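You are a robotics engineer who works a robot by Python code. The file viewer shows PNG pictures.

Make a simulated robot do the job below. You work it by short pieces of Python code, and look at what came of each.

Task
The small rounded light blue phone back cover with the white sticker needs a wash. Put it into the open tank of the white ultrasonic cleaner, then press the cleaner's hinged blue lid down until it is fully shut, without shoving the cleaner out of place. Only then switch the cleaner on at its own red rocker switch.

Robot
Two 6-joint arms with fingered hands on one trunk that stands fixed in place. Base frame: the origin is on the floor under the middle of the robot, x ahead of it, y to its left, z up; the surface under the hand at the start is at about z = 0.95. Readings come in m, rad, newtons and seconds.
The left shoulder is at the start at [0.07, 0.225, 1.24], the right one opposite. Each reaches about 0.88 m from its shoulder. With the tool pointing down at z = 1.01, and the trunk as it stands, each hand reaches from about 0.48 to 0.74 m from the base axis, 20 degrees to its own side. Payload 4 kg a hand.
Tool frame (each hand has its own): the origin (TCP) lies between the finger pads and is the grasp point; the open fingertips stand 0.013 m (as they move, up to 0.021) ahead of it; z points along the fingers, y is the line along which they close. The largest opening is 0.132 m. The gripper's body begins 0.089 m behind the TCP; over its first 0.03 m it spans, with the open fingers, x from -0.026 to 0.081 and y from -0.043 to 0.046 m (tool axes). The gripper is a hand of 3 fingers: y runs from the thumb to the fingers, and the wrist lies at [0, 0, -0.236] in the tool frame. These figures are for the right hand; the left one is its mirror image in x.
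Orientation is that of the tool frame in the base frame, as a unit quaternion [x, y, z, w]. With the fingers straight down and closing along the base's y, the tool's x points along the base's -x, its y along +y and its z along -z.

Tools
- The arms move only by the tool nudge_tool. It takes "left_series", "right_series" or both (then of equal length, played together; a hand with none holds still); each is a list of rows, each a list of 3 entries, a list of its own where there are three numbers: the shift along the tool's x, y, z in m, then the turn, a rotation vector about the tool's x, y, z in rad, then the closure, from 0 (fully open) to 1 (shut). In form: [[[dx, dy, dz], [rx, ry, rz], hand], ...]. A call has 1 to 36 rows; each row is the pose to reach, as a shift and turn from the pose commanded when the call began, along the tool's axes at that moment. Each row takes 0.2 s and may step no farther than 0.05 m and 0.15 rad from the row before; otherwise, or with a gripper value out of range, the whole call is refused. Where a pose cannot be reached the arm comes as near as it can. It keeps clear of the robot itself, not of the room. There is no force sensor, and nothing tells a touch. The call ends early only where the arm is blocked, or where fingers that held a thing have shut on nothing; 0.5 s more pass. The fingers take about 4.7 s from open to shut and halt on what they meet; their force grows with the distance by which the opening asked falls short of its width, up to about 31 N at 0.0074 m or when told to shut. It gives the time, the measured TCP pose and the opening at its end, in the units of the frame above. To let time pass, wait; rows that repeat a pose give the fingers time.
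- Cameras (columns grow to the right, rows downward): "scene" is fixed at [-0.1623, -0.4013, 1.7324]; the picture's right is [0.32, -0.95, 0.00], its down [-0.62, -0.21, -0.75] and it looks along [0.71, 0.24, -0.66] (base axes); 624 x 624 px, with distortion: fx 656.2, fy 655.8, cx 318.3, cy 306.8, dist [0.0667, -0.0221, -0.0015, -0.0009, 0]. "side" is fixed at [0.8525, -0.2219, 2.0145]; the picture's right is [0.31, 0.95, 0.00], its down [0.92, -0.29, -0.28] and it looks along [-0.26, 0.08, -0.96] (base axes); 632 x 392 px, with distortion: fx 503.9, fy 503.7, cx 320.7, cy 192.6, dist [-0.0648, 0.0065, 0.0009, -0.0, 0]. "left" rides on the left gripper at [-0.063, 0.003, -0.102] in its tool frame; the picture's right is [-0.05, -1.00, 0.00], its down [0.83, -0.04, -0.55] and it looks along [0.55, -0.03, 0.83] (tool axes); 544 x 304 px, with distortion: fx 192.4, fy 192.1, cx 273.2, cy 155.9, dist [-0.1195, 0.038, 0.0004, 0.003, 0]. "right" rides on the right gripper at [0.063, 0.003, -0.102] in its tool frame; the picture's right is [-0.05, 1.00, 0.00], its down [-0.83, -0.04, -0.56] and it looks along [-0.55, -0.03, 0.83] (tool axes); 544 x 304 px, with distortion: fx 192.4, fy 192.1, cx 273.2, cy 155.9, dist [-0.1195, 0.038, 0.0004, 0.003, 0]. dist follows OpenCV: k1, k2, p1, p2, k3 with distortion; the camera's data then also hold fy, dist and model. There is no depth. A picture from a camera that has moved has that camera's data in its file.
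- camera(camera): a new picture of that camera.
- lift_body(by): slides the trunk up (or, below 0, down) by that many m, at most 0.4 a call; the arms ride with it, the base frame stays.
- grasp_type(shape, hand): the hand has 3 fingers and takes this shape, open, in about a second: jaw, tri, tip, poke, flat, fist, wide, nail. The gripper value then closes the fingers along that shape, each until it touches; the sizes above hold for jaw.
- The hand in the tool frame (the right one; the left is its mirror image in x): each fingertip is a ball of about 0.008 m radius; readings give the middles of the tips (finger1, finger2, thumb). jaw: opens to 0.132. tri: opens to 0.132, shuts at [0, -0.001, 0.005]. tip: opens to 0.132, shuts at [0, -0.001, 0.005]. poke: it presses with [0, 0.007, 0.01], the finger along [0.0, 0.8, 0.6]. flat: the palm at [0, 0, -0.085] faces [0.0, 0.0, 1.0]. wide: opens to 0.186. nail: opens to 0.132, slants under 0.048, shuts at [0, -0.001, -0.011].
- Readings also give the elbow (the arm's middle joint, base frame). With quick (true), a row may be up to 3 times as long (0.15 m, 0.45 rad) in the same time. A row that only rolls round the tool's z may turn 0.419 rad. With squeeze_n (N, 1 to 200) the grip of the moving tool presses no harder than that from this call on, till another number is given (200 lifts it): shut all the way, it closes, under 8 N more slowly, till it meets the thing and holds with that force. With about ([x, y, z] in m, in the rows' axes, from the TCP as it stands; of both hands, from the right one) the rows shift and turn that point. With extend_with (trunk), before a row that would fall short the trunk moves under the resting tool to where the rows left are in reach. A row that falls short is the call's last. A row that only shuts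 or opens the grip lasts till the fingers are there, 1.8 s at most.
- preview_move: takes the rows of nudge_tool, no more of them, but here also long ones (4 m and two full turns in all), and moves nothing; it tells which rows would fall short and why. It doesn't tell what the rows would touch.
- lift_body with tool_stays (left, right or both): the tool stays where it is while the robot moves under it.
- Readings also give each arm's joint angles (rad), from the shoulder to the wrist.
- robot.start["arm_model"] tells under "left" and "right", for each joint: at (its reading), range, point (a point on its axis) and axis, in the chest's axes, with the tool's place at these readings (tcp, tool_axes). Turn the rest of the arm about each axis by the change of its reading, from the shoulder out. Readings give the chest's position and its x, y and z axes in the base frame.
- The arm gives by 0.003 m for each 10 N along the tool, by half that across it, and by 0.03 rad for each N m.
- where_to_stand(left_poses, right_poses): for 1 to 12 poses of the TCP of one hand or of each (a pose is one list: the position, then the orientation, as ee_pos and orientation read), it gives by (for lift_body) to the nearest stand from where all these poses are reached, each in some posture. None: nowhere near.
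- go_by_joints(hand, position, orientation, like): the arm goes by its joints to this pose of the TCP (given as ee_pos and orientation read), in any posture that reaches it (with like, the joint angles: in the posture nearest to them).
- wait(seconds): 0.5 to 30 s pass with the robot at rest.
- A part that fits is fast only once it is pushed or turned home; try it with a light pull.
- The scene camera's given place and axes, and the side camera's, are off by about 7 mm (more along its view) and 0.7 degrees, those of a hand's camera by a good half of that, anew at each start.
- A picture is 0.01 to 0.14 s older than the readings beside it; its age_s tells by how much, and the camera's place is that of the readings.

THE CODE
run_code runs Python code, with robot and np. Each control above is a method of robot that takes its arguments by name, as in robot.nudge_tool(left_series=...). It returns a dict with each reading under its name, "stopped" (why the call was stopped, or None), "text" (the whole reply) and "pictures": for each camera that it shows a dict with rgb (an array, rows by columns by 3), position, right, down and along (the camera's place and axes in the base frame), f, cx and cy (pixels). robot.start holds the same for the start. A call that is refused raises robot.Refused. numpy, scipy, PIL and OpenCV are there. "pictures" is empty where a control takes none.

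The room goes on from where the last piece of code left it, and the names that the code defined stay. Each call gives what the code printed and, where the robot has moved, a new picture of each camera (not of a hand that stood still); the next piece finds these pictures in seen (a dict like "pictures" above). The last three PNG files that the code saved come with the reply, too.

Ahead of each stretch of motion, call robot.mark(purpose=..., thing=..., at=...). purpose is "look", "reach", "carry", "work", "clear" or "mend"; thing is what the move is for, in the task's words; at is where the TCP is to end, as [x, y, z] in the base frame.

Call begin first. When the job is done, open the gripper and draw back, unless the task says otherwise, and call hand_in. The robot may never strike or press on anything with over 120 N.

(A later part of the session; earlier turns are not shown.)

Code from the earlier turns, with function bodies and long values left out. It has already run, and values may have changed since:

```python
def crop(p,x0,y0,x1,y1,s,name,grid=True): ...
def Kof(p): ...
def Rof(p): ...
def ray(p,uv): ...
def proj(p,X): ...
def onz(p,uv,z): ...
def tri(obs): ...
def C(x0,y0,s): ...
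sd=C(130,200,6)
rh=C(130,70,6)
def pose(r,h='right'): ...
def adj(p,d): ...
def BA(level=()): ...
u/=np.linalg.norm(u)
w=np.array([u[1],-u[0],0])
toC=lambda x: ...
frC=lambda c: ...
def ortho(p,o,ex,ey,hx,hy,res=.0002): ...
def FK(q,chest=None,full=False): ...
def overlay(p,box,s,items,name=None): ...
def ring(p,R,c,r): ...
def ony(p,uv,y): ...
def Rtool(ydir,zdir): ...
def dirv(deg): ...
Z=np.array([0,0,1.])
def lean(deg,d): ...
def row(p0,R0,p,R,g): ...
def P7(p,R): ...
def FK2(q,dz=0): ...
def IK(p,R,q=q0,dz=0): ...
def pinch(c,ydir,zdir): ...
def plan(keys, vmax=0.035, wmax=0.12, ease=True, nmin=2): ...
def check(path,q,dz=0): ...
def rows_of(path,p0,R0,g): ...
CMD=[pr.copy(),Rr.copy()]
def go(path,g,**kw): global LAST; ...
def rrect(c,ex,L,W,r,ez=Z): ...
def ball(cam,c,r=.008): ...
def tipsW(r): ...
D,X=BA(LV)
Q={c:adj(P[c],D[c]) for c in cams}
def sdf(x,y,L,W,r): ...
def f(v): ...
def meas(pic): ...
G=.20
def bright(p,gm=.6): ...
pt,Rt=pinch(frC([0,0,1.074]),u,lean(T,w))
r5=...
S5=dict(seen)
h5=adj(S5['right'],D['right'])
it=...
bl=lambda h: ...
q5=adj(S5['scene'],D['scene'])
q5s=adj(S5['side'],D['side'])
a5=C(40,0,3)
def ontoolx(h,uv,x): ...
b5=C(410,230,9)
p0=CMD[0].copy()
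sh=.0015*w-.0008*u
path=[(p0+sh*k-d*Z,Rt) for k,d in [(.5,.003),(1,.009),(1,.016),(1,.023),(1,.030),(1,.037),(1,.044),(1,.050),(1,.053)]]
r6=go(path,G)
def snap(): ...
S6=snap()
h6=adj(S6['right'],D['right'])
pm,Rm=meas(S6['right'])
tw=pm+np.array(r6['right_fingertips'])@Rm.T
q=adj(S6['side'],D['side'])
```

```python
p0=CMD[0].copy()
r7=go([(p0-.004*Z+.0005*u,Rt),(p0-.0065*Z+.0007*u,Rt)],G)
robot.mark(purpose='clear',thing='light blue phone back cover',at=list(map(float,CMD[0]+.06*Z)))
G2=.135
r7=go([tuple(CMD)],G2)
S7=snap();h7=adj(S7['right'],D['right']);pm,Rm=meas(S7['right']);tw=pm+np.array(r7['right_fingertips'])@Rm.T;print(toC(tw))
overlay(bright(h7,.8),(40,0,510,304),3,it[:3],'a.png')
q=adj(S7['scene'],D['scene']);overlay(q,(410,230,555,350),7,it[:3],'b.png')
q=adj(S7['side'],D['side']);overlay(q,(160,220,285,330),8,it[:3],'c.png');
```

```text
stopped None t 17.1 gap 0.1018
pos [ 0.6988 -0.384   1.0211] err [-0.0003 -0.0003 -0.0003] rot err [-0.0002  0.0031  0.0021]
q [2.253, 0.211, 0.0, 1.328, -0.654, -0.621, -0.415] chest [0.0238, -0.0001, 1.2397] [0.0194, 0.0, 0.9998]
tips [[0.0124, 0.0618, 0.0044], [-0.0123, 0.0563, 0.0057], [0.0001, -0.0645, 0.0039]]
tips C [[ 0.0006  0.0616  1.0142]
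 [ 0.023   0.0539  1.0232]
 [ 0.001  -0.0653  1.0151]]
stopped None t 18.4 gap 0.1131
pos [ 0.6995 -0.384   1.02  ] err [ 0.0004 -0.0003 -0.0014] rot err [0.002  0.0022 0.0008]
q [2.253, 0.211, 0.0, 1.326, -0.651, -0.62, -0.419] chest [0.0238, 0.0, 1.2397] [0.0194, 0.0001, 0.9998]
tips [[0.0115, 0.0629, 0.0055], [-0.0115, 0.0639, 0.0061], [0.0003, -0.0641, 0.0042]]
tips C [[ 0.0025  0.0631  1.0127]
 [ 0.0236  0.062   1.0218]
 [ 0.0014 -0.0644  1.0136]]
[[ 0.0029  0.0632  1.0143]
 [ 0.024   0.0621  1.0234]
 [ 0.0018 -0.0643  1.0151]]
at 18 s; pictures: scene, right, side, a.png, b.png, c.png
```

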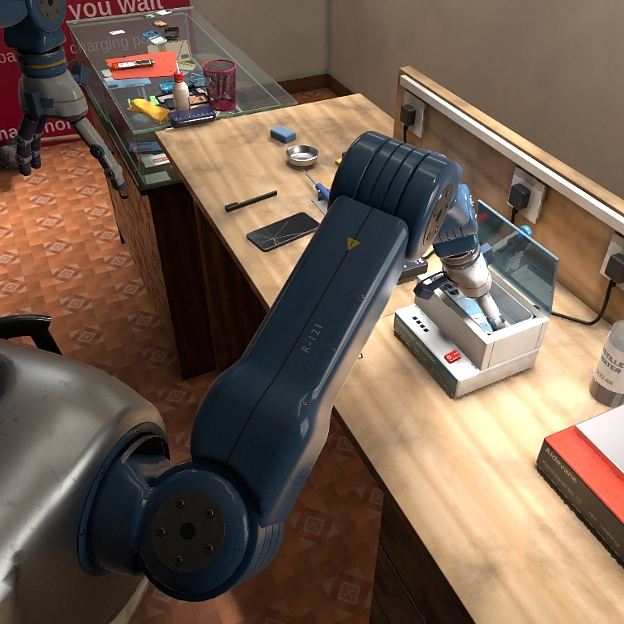

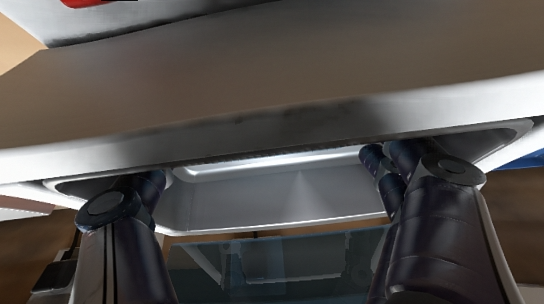

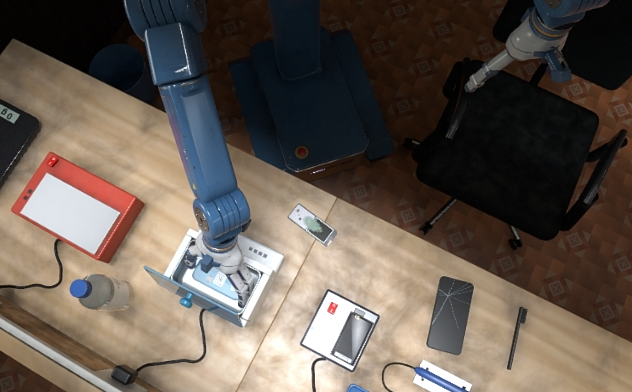

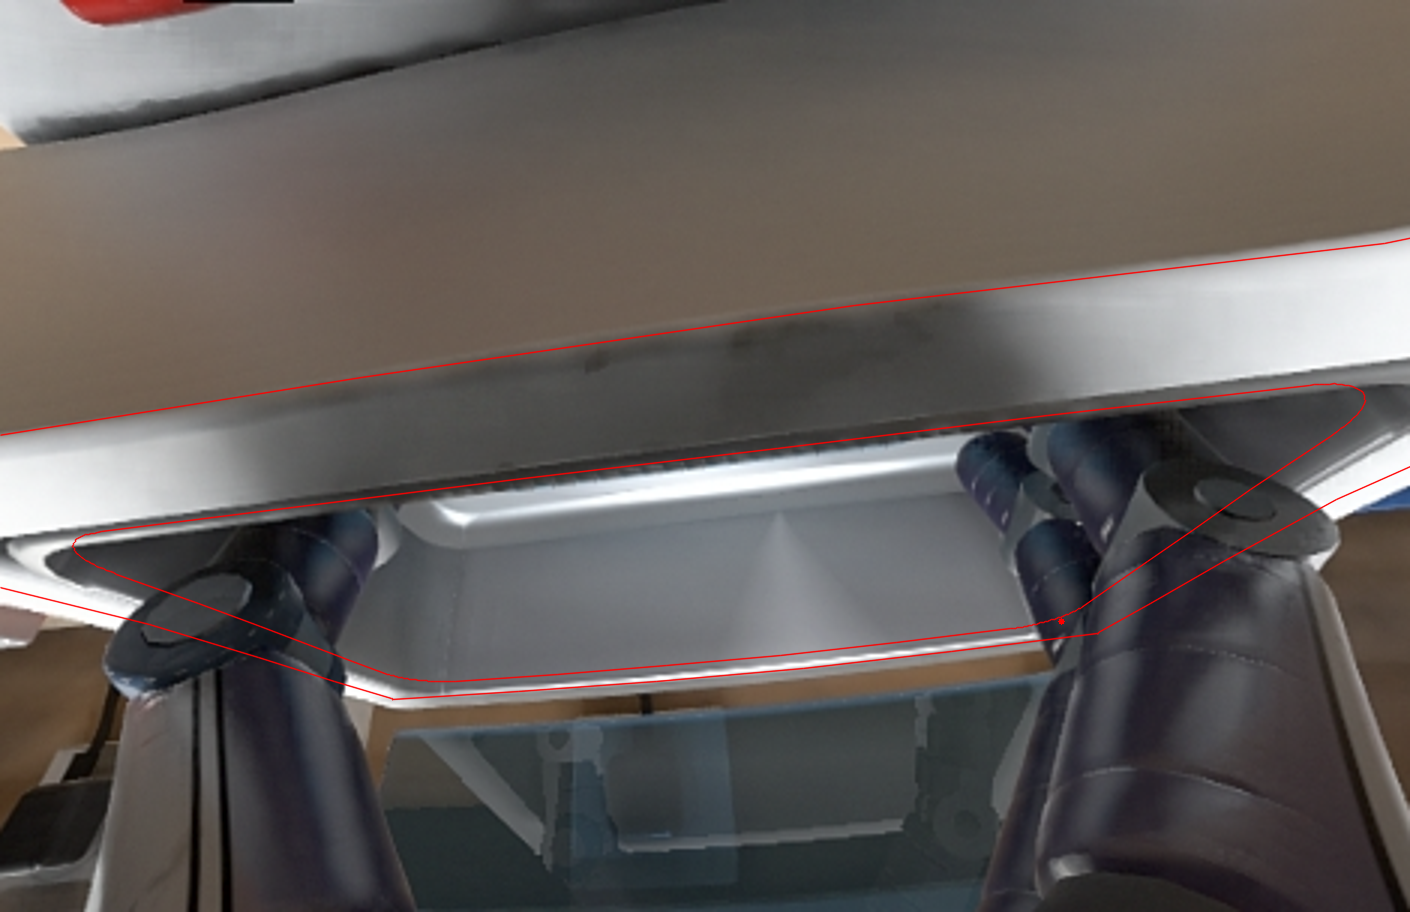

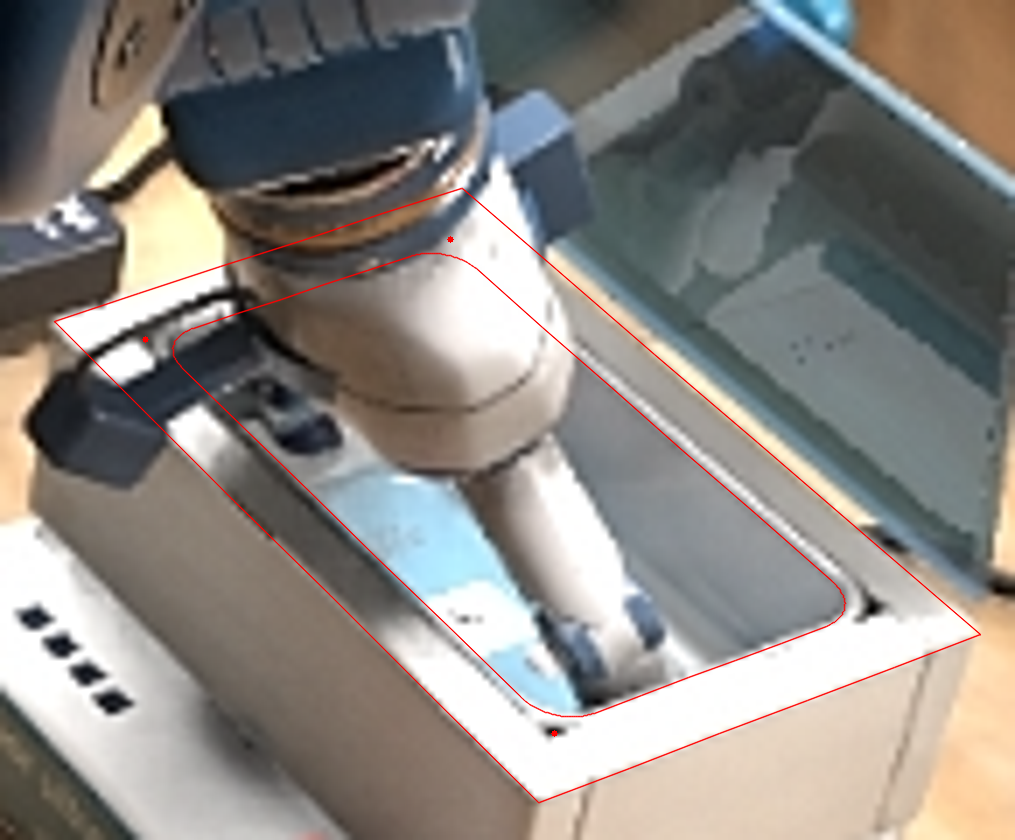

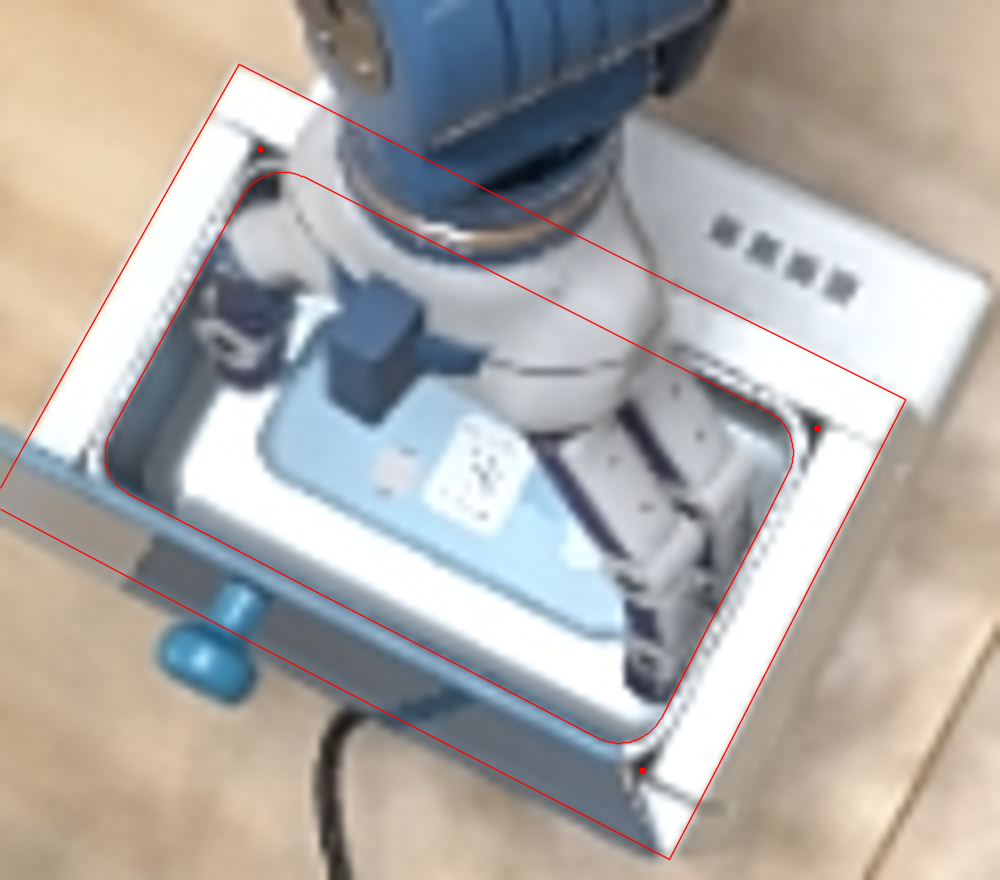

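```python
TL=28
def lp(wc,z,t=TL,uc=0):return pinch(frC([wc,uc,z]),u,lean(t,w))
p0=CMD[0].copy()
path=[(p0+d*Z,Rt) for d in(.004,.013,.025,.039,.056)]+[lp(-.003,1.095,25.5),lp(-.008,1.122,26),lp(-.010,1.149,27),lp(-.006,1.174,28),lp(.010,1.192),lp(.032,1.198),lp(.051,1.195),lp(.063,1.184),lp(.067,1.173),lp(.067,1.167)]
check(path[5:],r7['right_joint angles'])
pv=robot.preview_move(right_series=rows_of(path,*CMD,G2))['text'];print(pv)
if pv.startswith('every row'):
    robot.mark(purpose='reach',thing="cleaner's hinged blue lid",at=list(map(float,path[-1][0])))
    r8=go(path,G2,squeeze_n=200)
    S8=snap();pm,Rm=meas(S8['right']);tw=pm+np.array(r8['right_fingertips'])@Rm.T;print(toC(tw))
    q=adj(S8['scene'],D['scene']);overlay(q,(400,160,580,360),6,it[:3]+bl(q),'b.png')
    q=adj(S8['side'],D['side']);overlay(q,(130,220,285,340),7,it[:3]+bl(q),'c.png');
```

```text
[ 0.    -0.001  1.102] [ 2.4   0.2   1.32 -0.59 -0.75 -0.5 ] 0.0
[-0.005 -0.001  1.129] [ 2.45  0.19  1.33 -0.58 -0.79 -0.51] 0.0
[-0.007 -0.001  1.156] [ 2.5   0.18  1.33 -0.57 -0.83 -0.52] 0.0
[-0.003 -0.001  1.181] [ 2.52  0.18  1.29 -0.57 -0.87 -0.55] 0.0
[ 0.013 -0.001  1.199] [ 2.49  0.19  1.18 -0.53 -0.93 -0.61] 0.0
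[ 0.035 -0.001  1.205] [ 2.43  0.2   1.05 -0.51 -0.99 -0.67] 0.0
[ 0.054 -0.001  1.202] [ 2.36  0.22  0.93 -0.49 -1.02 -0.72] 0.0
[ 0.066 -0.001  1.191] [ 2.31  0.23  0.87 -0.48 -1.02 -0.74] 0.0
[ 0.07  -0.001  1.18 ] [ 2.29  0.23  0.87 -0.48 -1.   -0.74] 0.0
[ 0.07  -0.001  1.174] [ 2.28  0.23  0.88 -0.48 -0.99 -0.73] 0.0
every row is in reach
right fingertips at the last pose, as now bent (base frame): [[0.788, -0.38, 1.165], [0.803, -0.396, 1.177], [0.7, -0.472, 1.166]]
stopped None t 22.0 gap 0.1155
pos [ 0.7468 -0.4297  1.1734] err [ 0.0007 -0.0008 -0.0006] rot err [-0.0019  0.0016  0.0006]
q [2.285, 0.234, 0.0, 0.883, -0.483, -0.99, -0.735] chest [0.0236, -0.0002, 1.2397] [0.0192, -0.0001, 0.9998]
tips [[0.0128, 0.0644, 0.0053], [-0.0115, 0.0639, 0.0061], [0.0001, -0.0657, 0.0035]]
tips C [[ 0.0676  0.0646  1.1654]
 [ 0.0893  0.0619  1.176 ]
 [ 0.0673 -0.0661  1.1675]]
[[ 0.0668  0.064   1.1657]
 [ 0.0885  0.0612  1.1763]
 [ 0.0663 -0.0668  1.1679]]
at 22 s; pictures: scene, right, side, b.png, c.png
```

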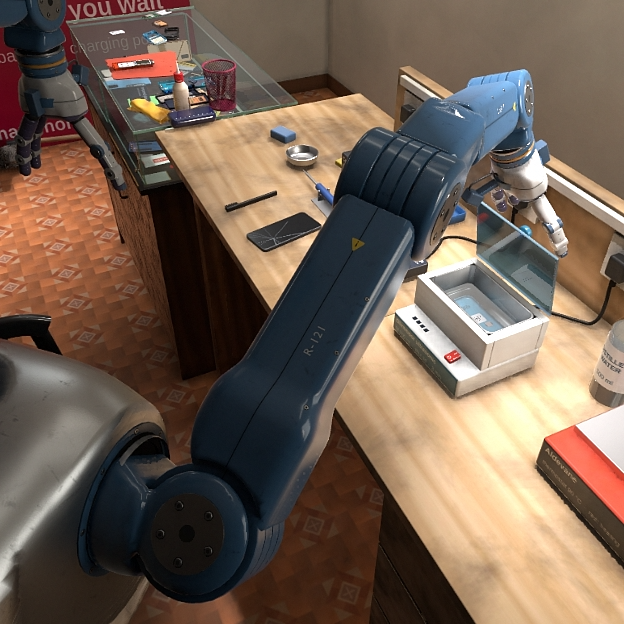

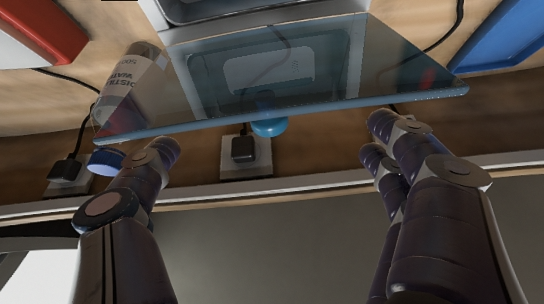

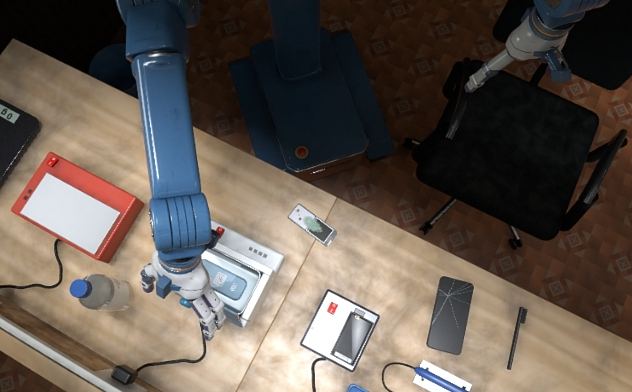

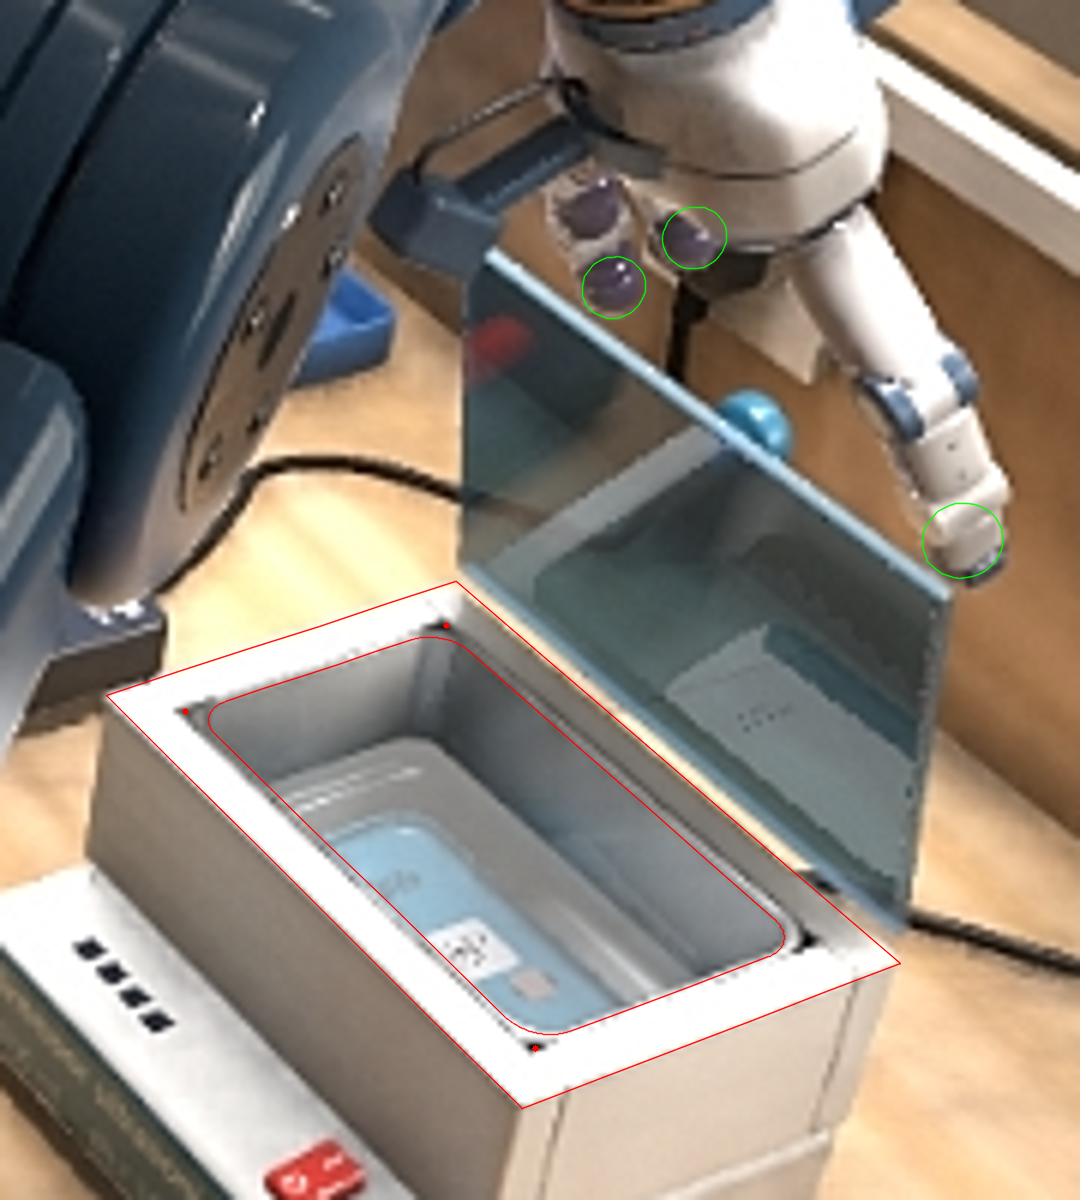

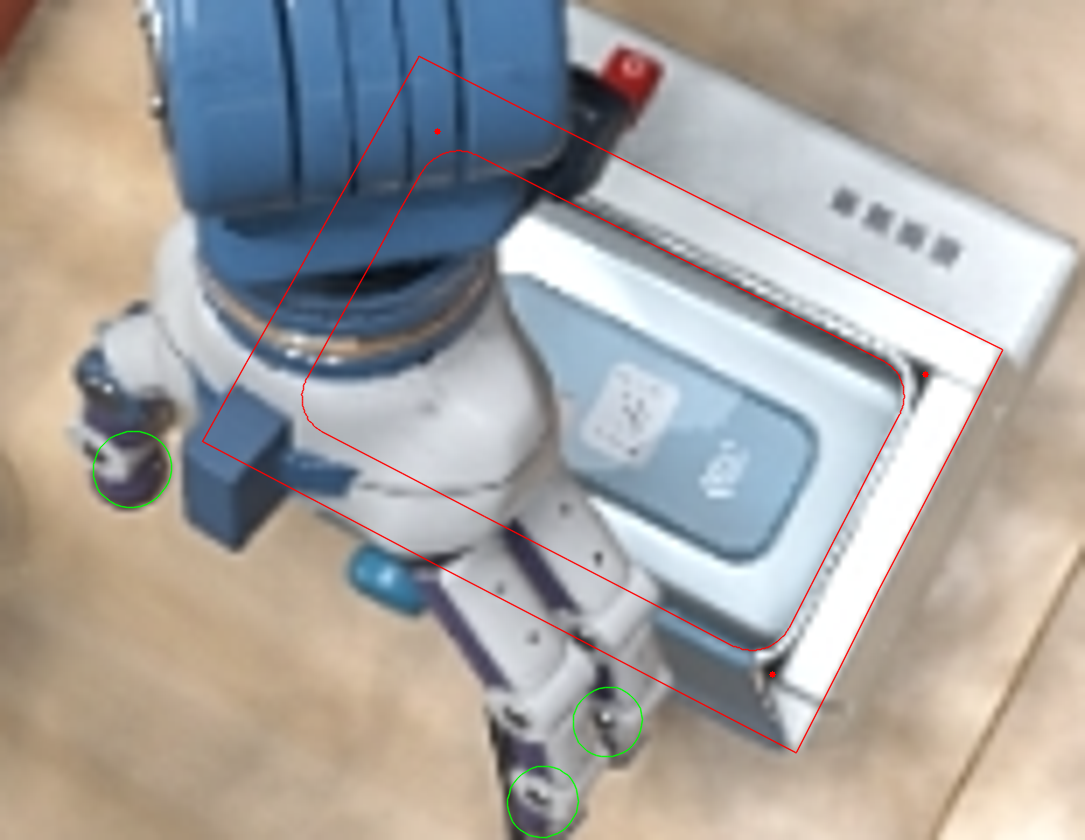

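```python
HG=np.array([.060,1.058])
def arc(th,r,n=.011):
    t=np.radians(th);return HG+r*np.array([-np.cos(t),np.sin(t)])+n*np.array([np.sin(t),np.cos(t)])
rr=lambda th:np.interp(th,[0,55,90],[.101,.108,.108])
path=[lp(*arc(th,rr(th))) for th in(89,85,80,75,69,63,57,51,45,40,37)]
robot.mark(purpose='work',thing="cleaner's hinged blue lid",at=list(map(float,lp(*arc(0,.101))[0])))
r9=go(path,G2)
S9=snap();pm,Rm=meas(S9['right']);tw=pm+np.array(r9['right_fingertips'])@Rm.T;print(toC(tw))
def lidpts(th,n=0):
    a=arc(th,0,n);b=arc(th,.119,n);c=[frC([a[0],-.09,a[1]]),frC([b[0],-.09,b[1]]),frC([b[0],.09,b[1]]),frC([a[0],.09,a[1]])];c.append(c[0])
    return np.vstack([np.linspace(x,y,12) for x,y in zip(c[:-1],c[1:])])
L=[(lidpts(37),(255,255,0),1)]
q=adj(S9['right'],D['right']);overlay(bright(q,.8),(0,0,544,304),2,it[:3]+L,'a.png')
q=adj(S9['scene'],D['scene']);overlay(q,(385,200,565,400),6,it[1:2]+L,'b.png')
q=adj(S9['side'],D['side']);overlay(q,(130,210,290,340),7,it[1:2]+L,'c.png');
```

```text
stopped None t 24.6 gap 0.1155
pos [ 0.6852 -0.3693  1.1362] err [ 0.0002  0.0007 -0.0012] rot err [-0.0006  0.0032 -0.0013]
q [2.498, 0.168, 0.0, 1.401, -0.627, -0.759, -0.447] chest [0.0236, -0.0002, 1.2397] [0.0192, -0.0001, 0.9998]
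tips [[0.0128, 0.0644, 0.0053], [-0.0115, 0.0639, 0.0061], [0.0001, -0.0657, 0.0035]]
tips C [[-0.0186  0.0654  1.1282]
 [ 0.0032  0.0626  1.1388]
 [-0.0191 -0.0654  1.1304]]
[[-0.0167  0.0652  1.1276]
 [ 0.005   0.0625  1.1381]
 [-0.0171 -0.0655  1.1298]]
at 25 s; pictures: scene, right, side, a.png, b.png, c.png
```

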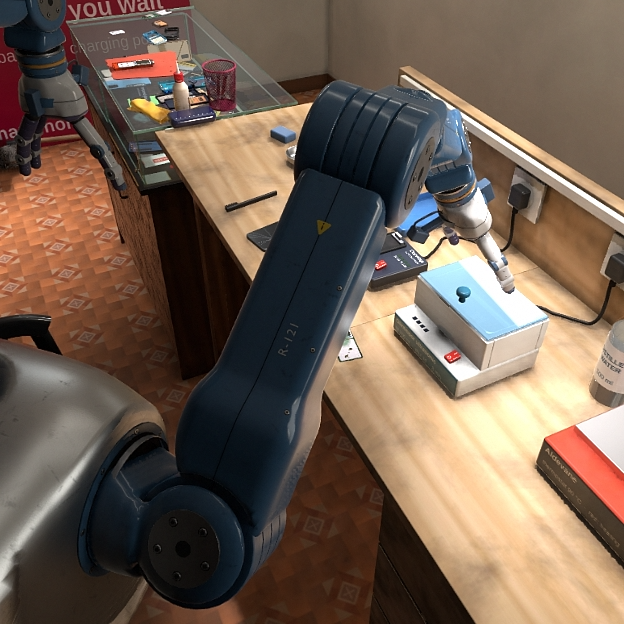

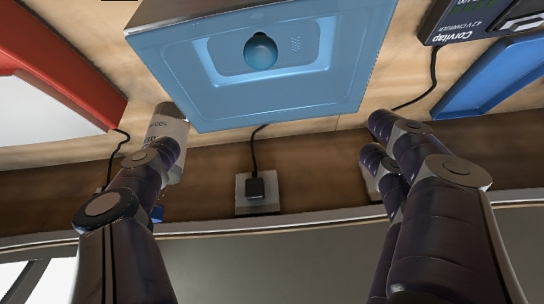

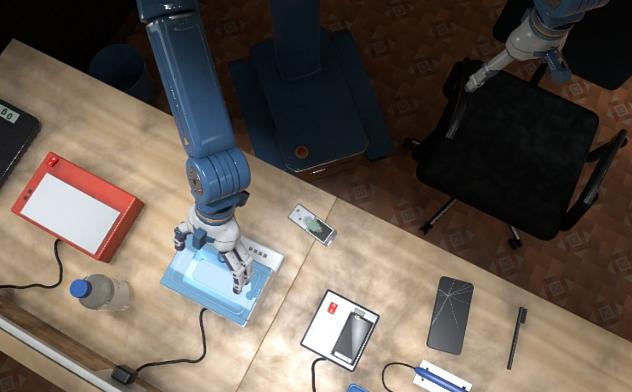

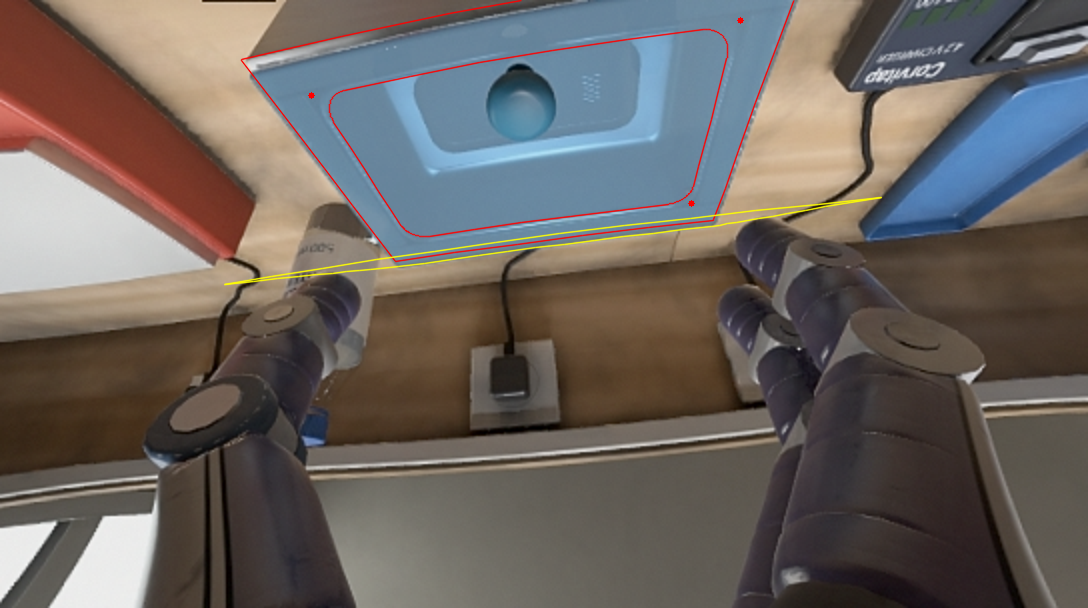

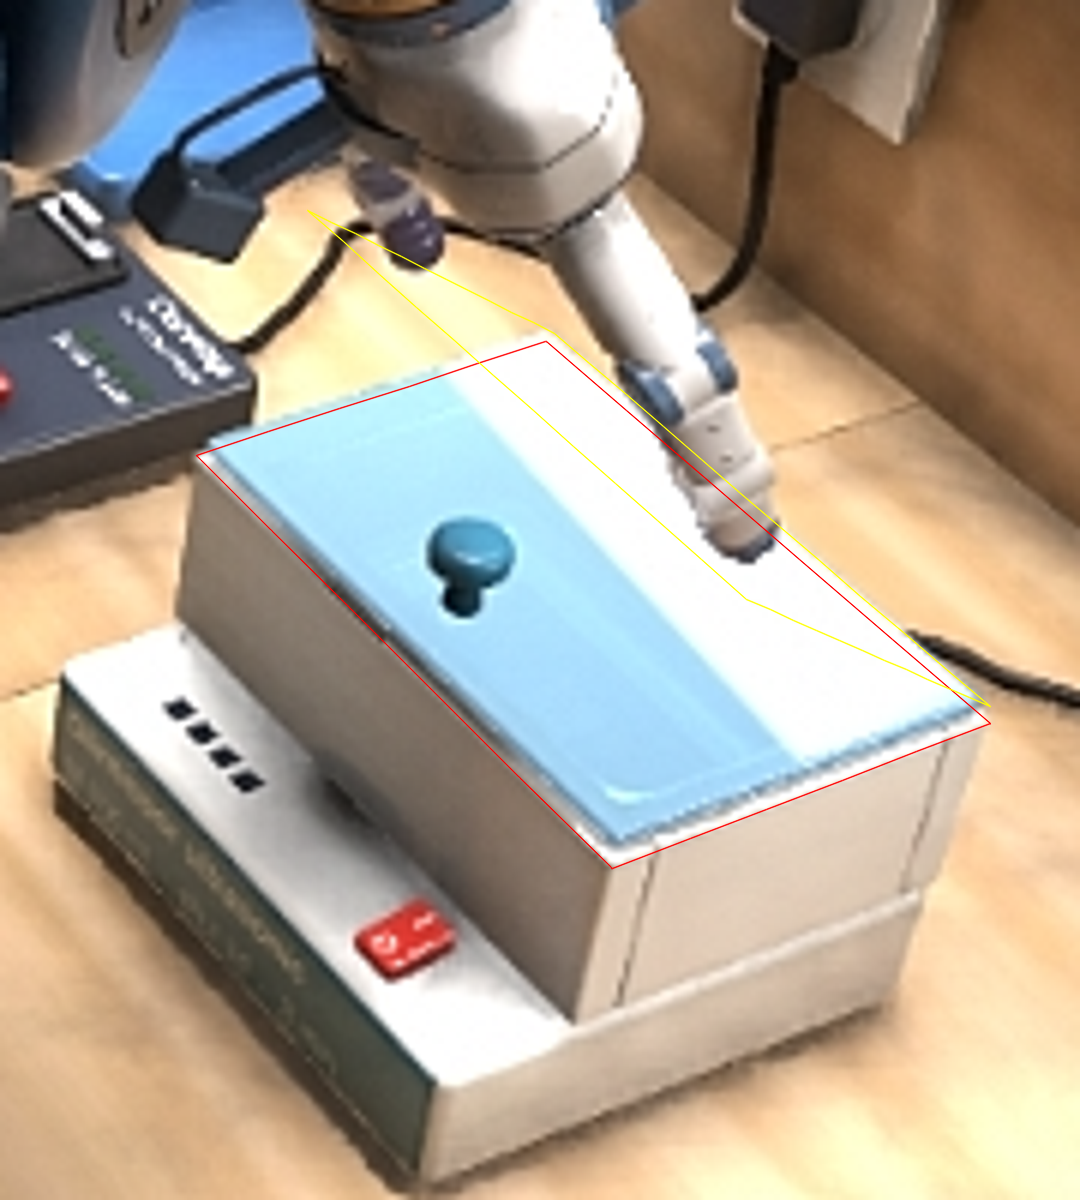

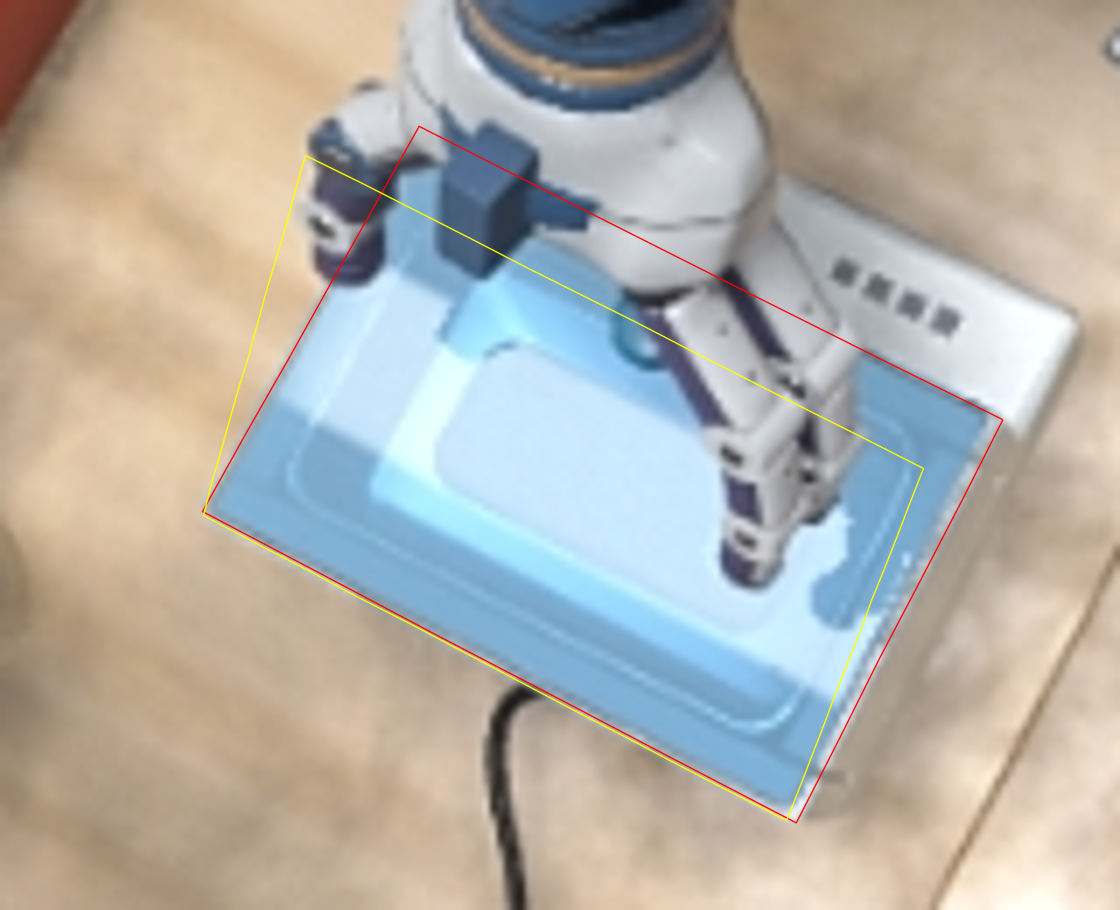

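```python
h9=adj(S9['right'],D['right']);s9=adj(S9['scene'],D['scene']);d9=adj(S9['side'],D['side'])
A=C(0,0,2);Bc=C(385,200,6);Cc=C(130,210,7)
for nm,o in [('lid FR',[(h9,A(251,75)),(s9,Bc(621,838))]),('lid BR',[(h9,A(398,267)),(s9,Bc(985,702)),(d9,Cc(205,508))]),('lid FL',[(s9,Bc(208,443)),(d9,Cc(990,421))]),('body FR',[(h9,A(246,59)),(s9,Bc(612,867))]),('knob',[(h9,A(521,106)),(s9,Bc(471,554))])]:
    x,e=tri(o);print(nm,toC(x),e)
crop(bright(S9['right'],.8),110,0,230,80,10,'a.png')
crop(S9['scene'],465,300,555,360,12,'b.png')
# switch corners
sw_s=C(435,340,24)
for nm,a,b,c in [('front-left',sw_s(218,398),sd(570,174),rh(460,219)),('front-right',sw_s(365,530),sd(529,157),rh(417,201)),('back-right',sw_s(622,368),sd(500,213),rh(383,255)),('back-left',sw_s(490,230),sd(540,233),rh(423,283))]:
    x,e=tri([(Q['scene'],a),(Q['side'],b),(Q['right'],c)]);print(nm,toC(x),e)
print('I',toC(tri([(Q['scene'],sw_s(492,328)),(Q['side'],sd(527,205))])[0]),'O',toC(tri([(Q['scene'],sw_s(338,413)),(Q['side'],sd(543,176))])[0]))
```

```text
lid FR [-0.056  -0.0889  1.0596] [array([0.2, 1. ]), array([-0.3,  0.2])]
lid BR [ 0.0583 -0.0893  1.0597] [array([-0.5,  0. ]), array([-0.1, -0. ]), array([0.1, 0.2])]
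lid FL [-0.0574  0.0899  1.0589] [array([0.1, 0. ]), array([ 0., -0.])]
body FR [-0.0587 -0.0911  1.053 ] [array([0.1, 0.4]), array([-0.1,  0.1])]
knob [-0.038   0.0005  1.0777] [array([-0. ,  0.2]), array([-0.1,  0. ])]
front-left [-0.094  -0.0437  0.9999] [array([-0.5,  0.6]), array([-0.2, -0.3]), array([-0.1,  0.8])]
front-right [-0.0923 -0.058   1.0014] [array([-0.2, -0. ]), array([0.1, 0.1]), array([-0.3, -0.1])]
back-right [-0.0714 -0.0566  1.0046] [array([0. , 0.4]), array([ 0.2, -0.2]), array([-0.2,  0.4])]
back-left [-0.0711 -0.0418  1.004 ] [array([-0.1,  0.4]), array([-0.1, -0.2]), array([0.1, 0.5])]
I [-0.077  -0.0498  1.0055] O [-0.0887 -0.0502  1.0033]
at 25 s; pictures: a.png, b.png
```

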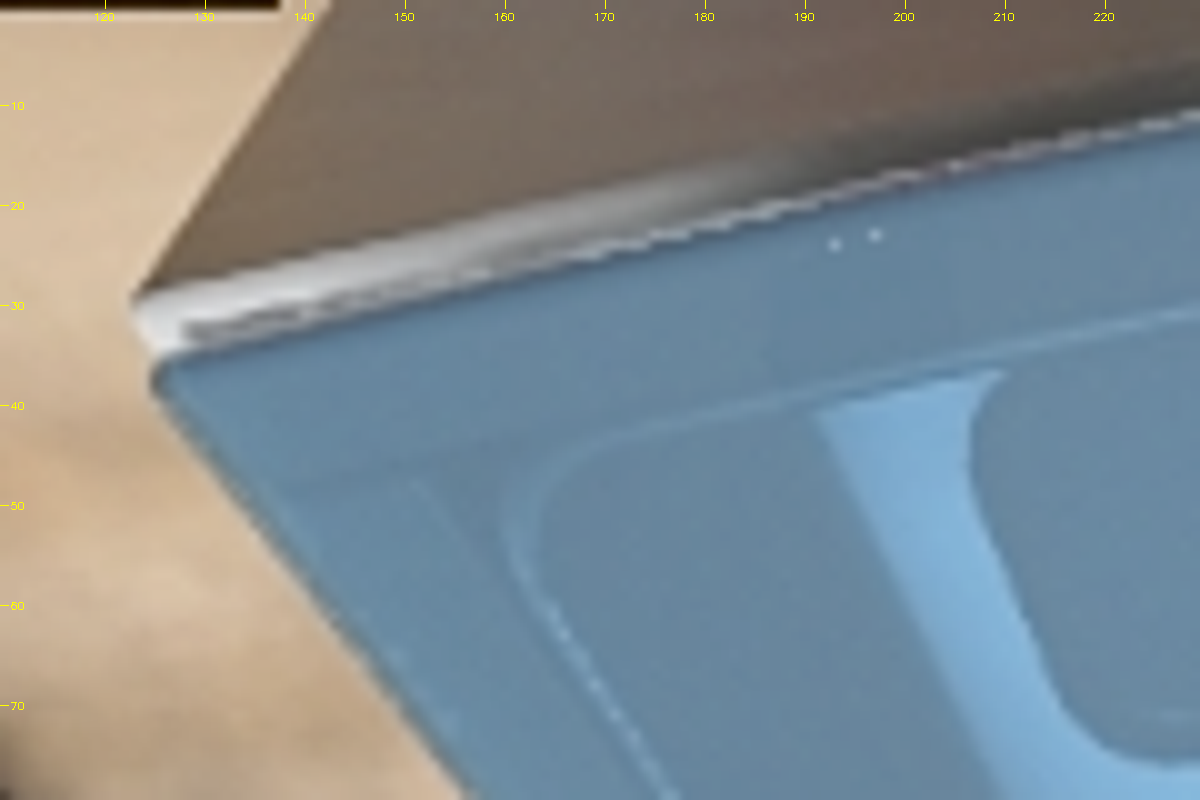

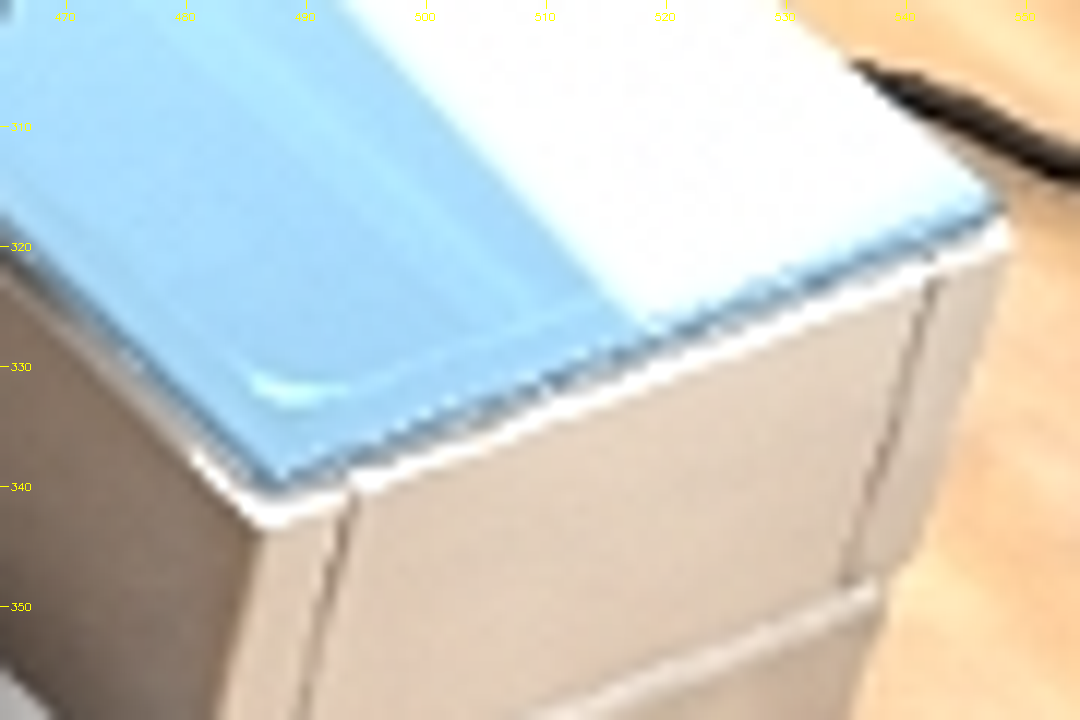

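```python
path=[lp(*a) for a in[(-.023,1.123),(-.031,1.108),(-.037,1.092),(-.040,1.079),(-.041,1.071),(-.041,1.0672)]]
r10=go(path,G2)
S10=snap();pm,Rm=meas(S10['right']);tw=pm+np.array(r10['right_fingertips'])@Rm.T;print(toC(tw))
crop(S10['scene'],465,300,555,360,12,'b.png')
```

```text
stopped None t 26.2 gap 0.1149
pos [ 0.6697 -0.3521  1.0778] err [0.0014 0.0018 0.0036] rot err [-0.0053 -0.0011  0.0005]
q [2.45, 0.14, 0.0, 1.538, -0.74, -0.614, -0.269] chest [0.0213, 0.0013, 1.2399] [0.0179, 0.0005, 0.9998]
tips [[0.0128, 0.0644, 0.0053], [-0.0115, 0.0639, 0.0061], [-0.0005, -0.0665, 0.004]]
tips C [[-0.0417  0.067   1.0697]
 [-0.0201  0.0643  1.0805]
 [-0.0414 -0.0646  1.0718]]
[[-0.0412  0.0647  1.071 ]
 [-0.0196  0.062   1.0817]
 [-0.0409 -0.0668  1.073 ]]
at 26 s; pictures: scene, right, side, b.png
```

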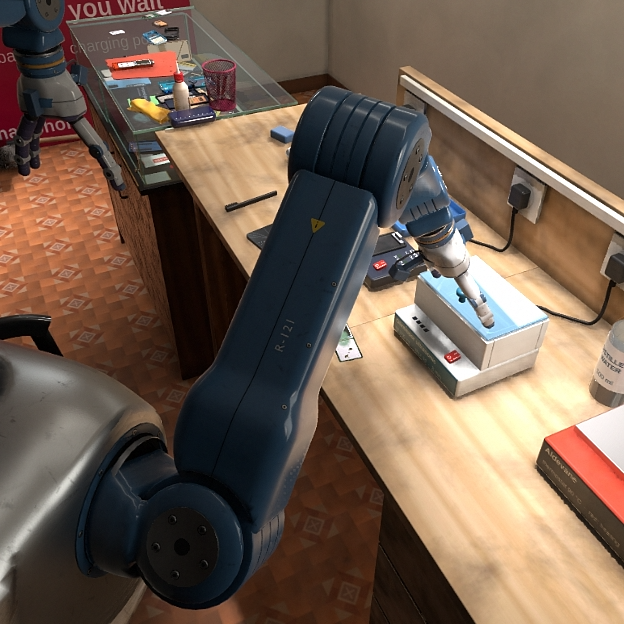

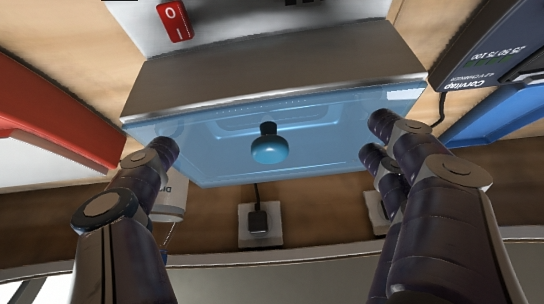

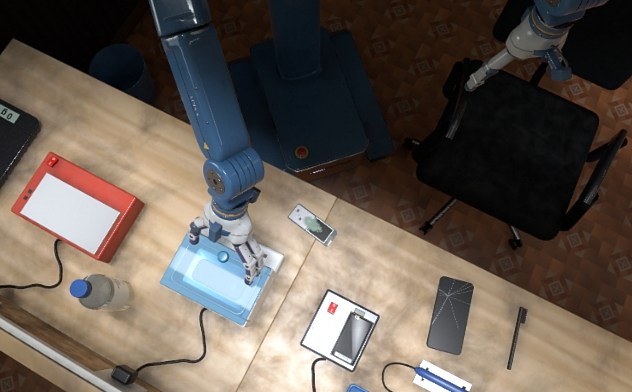

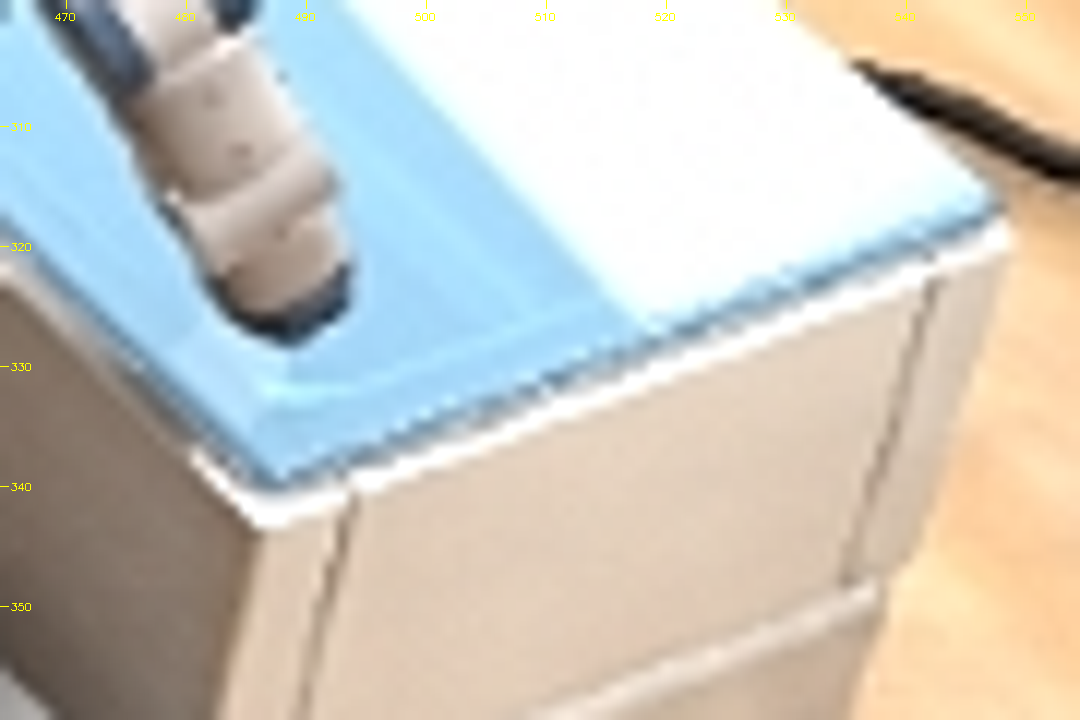

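```python
h10=adj(S10['right'],D['right'])
SW=[([frC([-.094,-.0425,1.001]),frC([-.094,-.0575,1.001]),frC([-.071,-.0575,1.005]),frC([-.071,-.0425,1.005]),frC([-.094,-.0425,1.001])],(0,255,0),1),([frC([-.0755,-.05,1.0055])],(0,0,255),0)]
overlay(bright(h10,.7),(130,0,230,70),10,SW,'a.png')
th=np.array([0,-.066,.004])
def tp(wc,uc,z,yaw=35,t=20):
    R=Rtool(dirv(46.06+yaw),lean(t,w));return frC([wc,uc,z])-R@th,R
print(toC(CMD[0]+CMD[1]@th))
path=[tp(-.042,-.066,1.078,0,28),tp(-.052,-.063,1.086,6,26.5),tp(-.066,-.058,1.086,13,25),tp(-.078,-.053,1.078,20,23.5),tp(-.082,-.051,1.063,27,22),tp(-.080,-.05,1.046,32,20.7),tp(-.0775,-.05,1.032,35,20),tp(-.077,-.05,1.026,35,20)]
check(path,r10['right_joint angles'])
for p,R in path:print(toC(p+np.array(r10['right_fingertips']+[[.081,0,-.089],[-.05,0,-.1]])@R.T).round(3).tolist())
print(robot.preview_move(right_series=rows_of(path,*CMD,G2))['text'])
```

```text
[-0.0415 -0.0663  1.0678]
[-0.044 -0.     1.082] [ 2.47  0.13  1.56 -0.74 -0.61 -0.36] 0.0
[-0.059  0.003  1.087] [ 2.5   0.11  1.59 -0.67 -0.63 -0.48] 0.0
[-0.08   0.007  1.084] [ 2.52  0.08  1.63 -0.61 -0.62 -0.61] 0.0
[-0.099  0.01   1.073] [ 2.53  0.04  1.67 -0.57 -0.6  -0.72] 0.0
[-0.11   0.009  1.056] [ 2.51  0.04  1.7  -0.55 -0.57 -0.84] 0.0
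[-0.113  0.007  1.038] [ 2.48  0.05  1.7  -0.55 -0.55 -0.93] 0.0
[-0.113  0.005  1.023] [ 2.45  0.05  1.7  -0.56 -0.53 -0.97] 0.0
[-0.112  0.005  1.017] [ 2.43  0.06  1.7  -0.57 -0.52 -0.96] 0.0
[[-0.053, 0.064, 1.071], [-0.031, 0.064, 1.082], [-0.042, -0.067, 1.078], [-0.157, 0.0, 1.122], [-0.047, -0.0, 1.193]]
[[-0.074, 0.066, 1.074], [-0.052, 0.067, 1.084], [-0.052, -0.063, 1.086], [-0.171, -0.005, 1.13], [-0.059, 0.007, 1.199]]
[[-0.101, 0.067, 1.068], [-0.079, 0.072, 1.078], [-0.065, -0.058, 1.086], [-0.189, -0.01, 1.131], [-0.078, 0.017, 1.195]]
[[-0.126, 0.067, 1.056], [-0.105, 0.074, 1.064], [-0.077, -0.053, 1.078], [-0.205, -0.016, 1.124], [-0.095, 0.025, 1.184]]
[[-0.144, 0.061, 1.037], [-0.123, 0.071, 1.044], [-0.081, -0.051, 1.063], [-0.211, -0.026, 1.111], [-0.105, 0.03, 1.166]]
[[-0.151, 0.056, 1.018], [-0.131, 0.068, 1.024], [-0.079, -0.05, 1.046], [-0.209, -0.034, 1.097], [-0.108, 0.032, 1.147]]
[[-0.154, 0.052, 1.003], [-0.135, 0.065, 1.009], [-0.077, -0.05, 1.032], [-0.207, -0.039, 1.084], [-0.108, 0.033, 1.132]]
[[-0.154, 0.052, 0.997], [-0.134, 0.065, 1.003], [-0.076, -0.05, 1.026], [-0.206, -0.039, 1.078], [-0.107, 0.033, 1.126]]
every row is in reach
right fingertips at the last pose, as now bent (base frame): [[0.622, -0.235, 0.995], [0.645, -0.24, 1.002], [0.606, -0.363, 1.025]]
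at 26 s; pictures: scene, side, a.png
```

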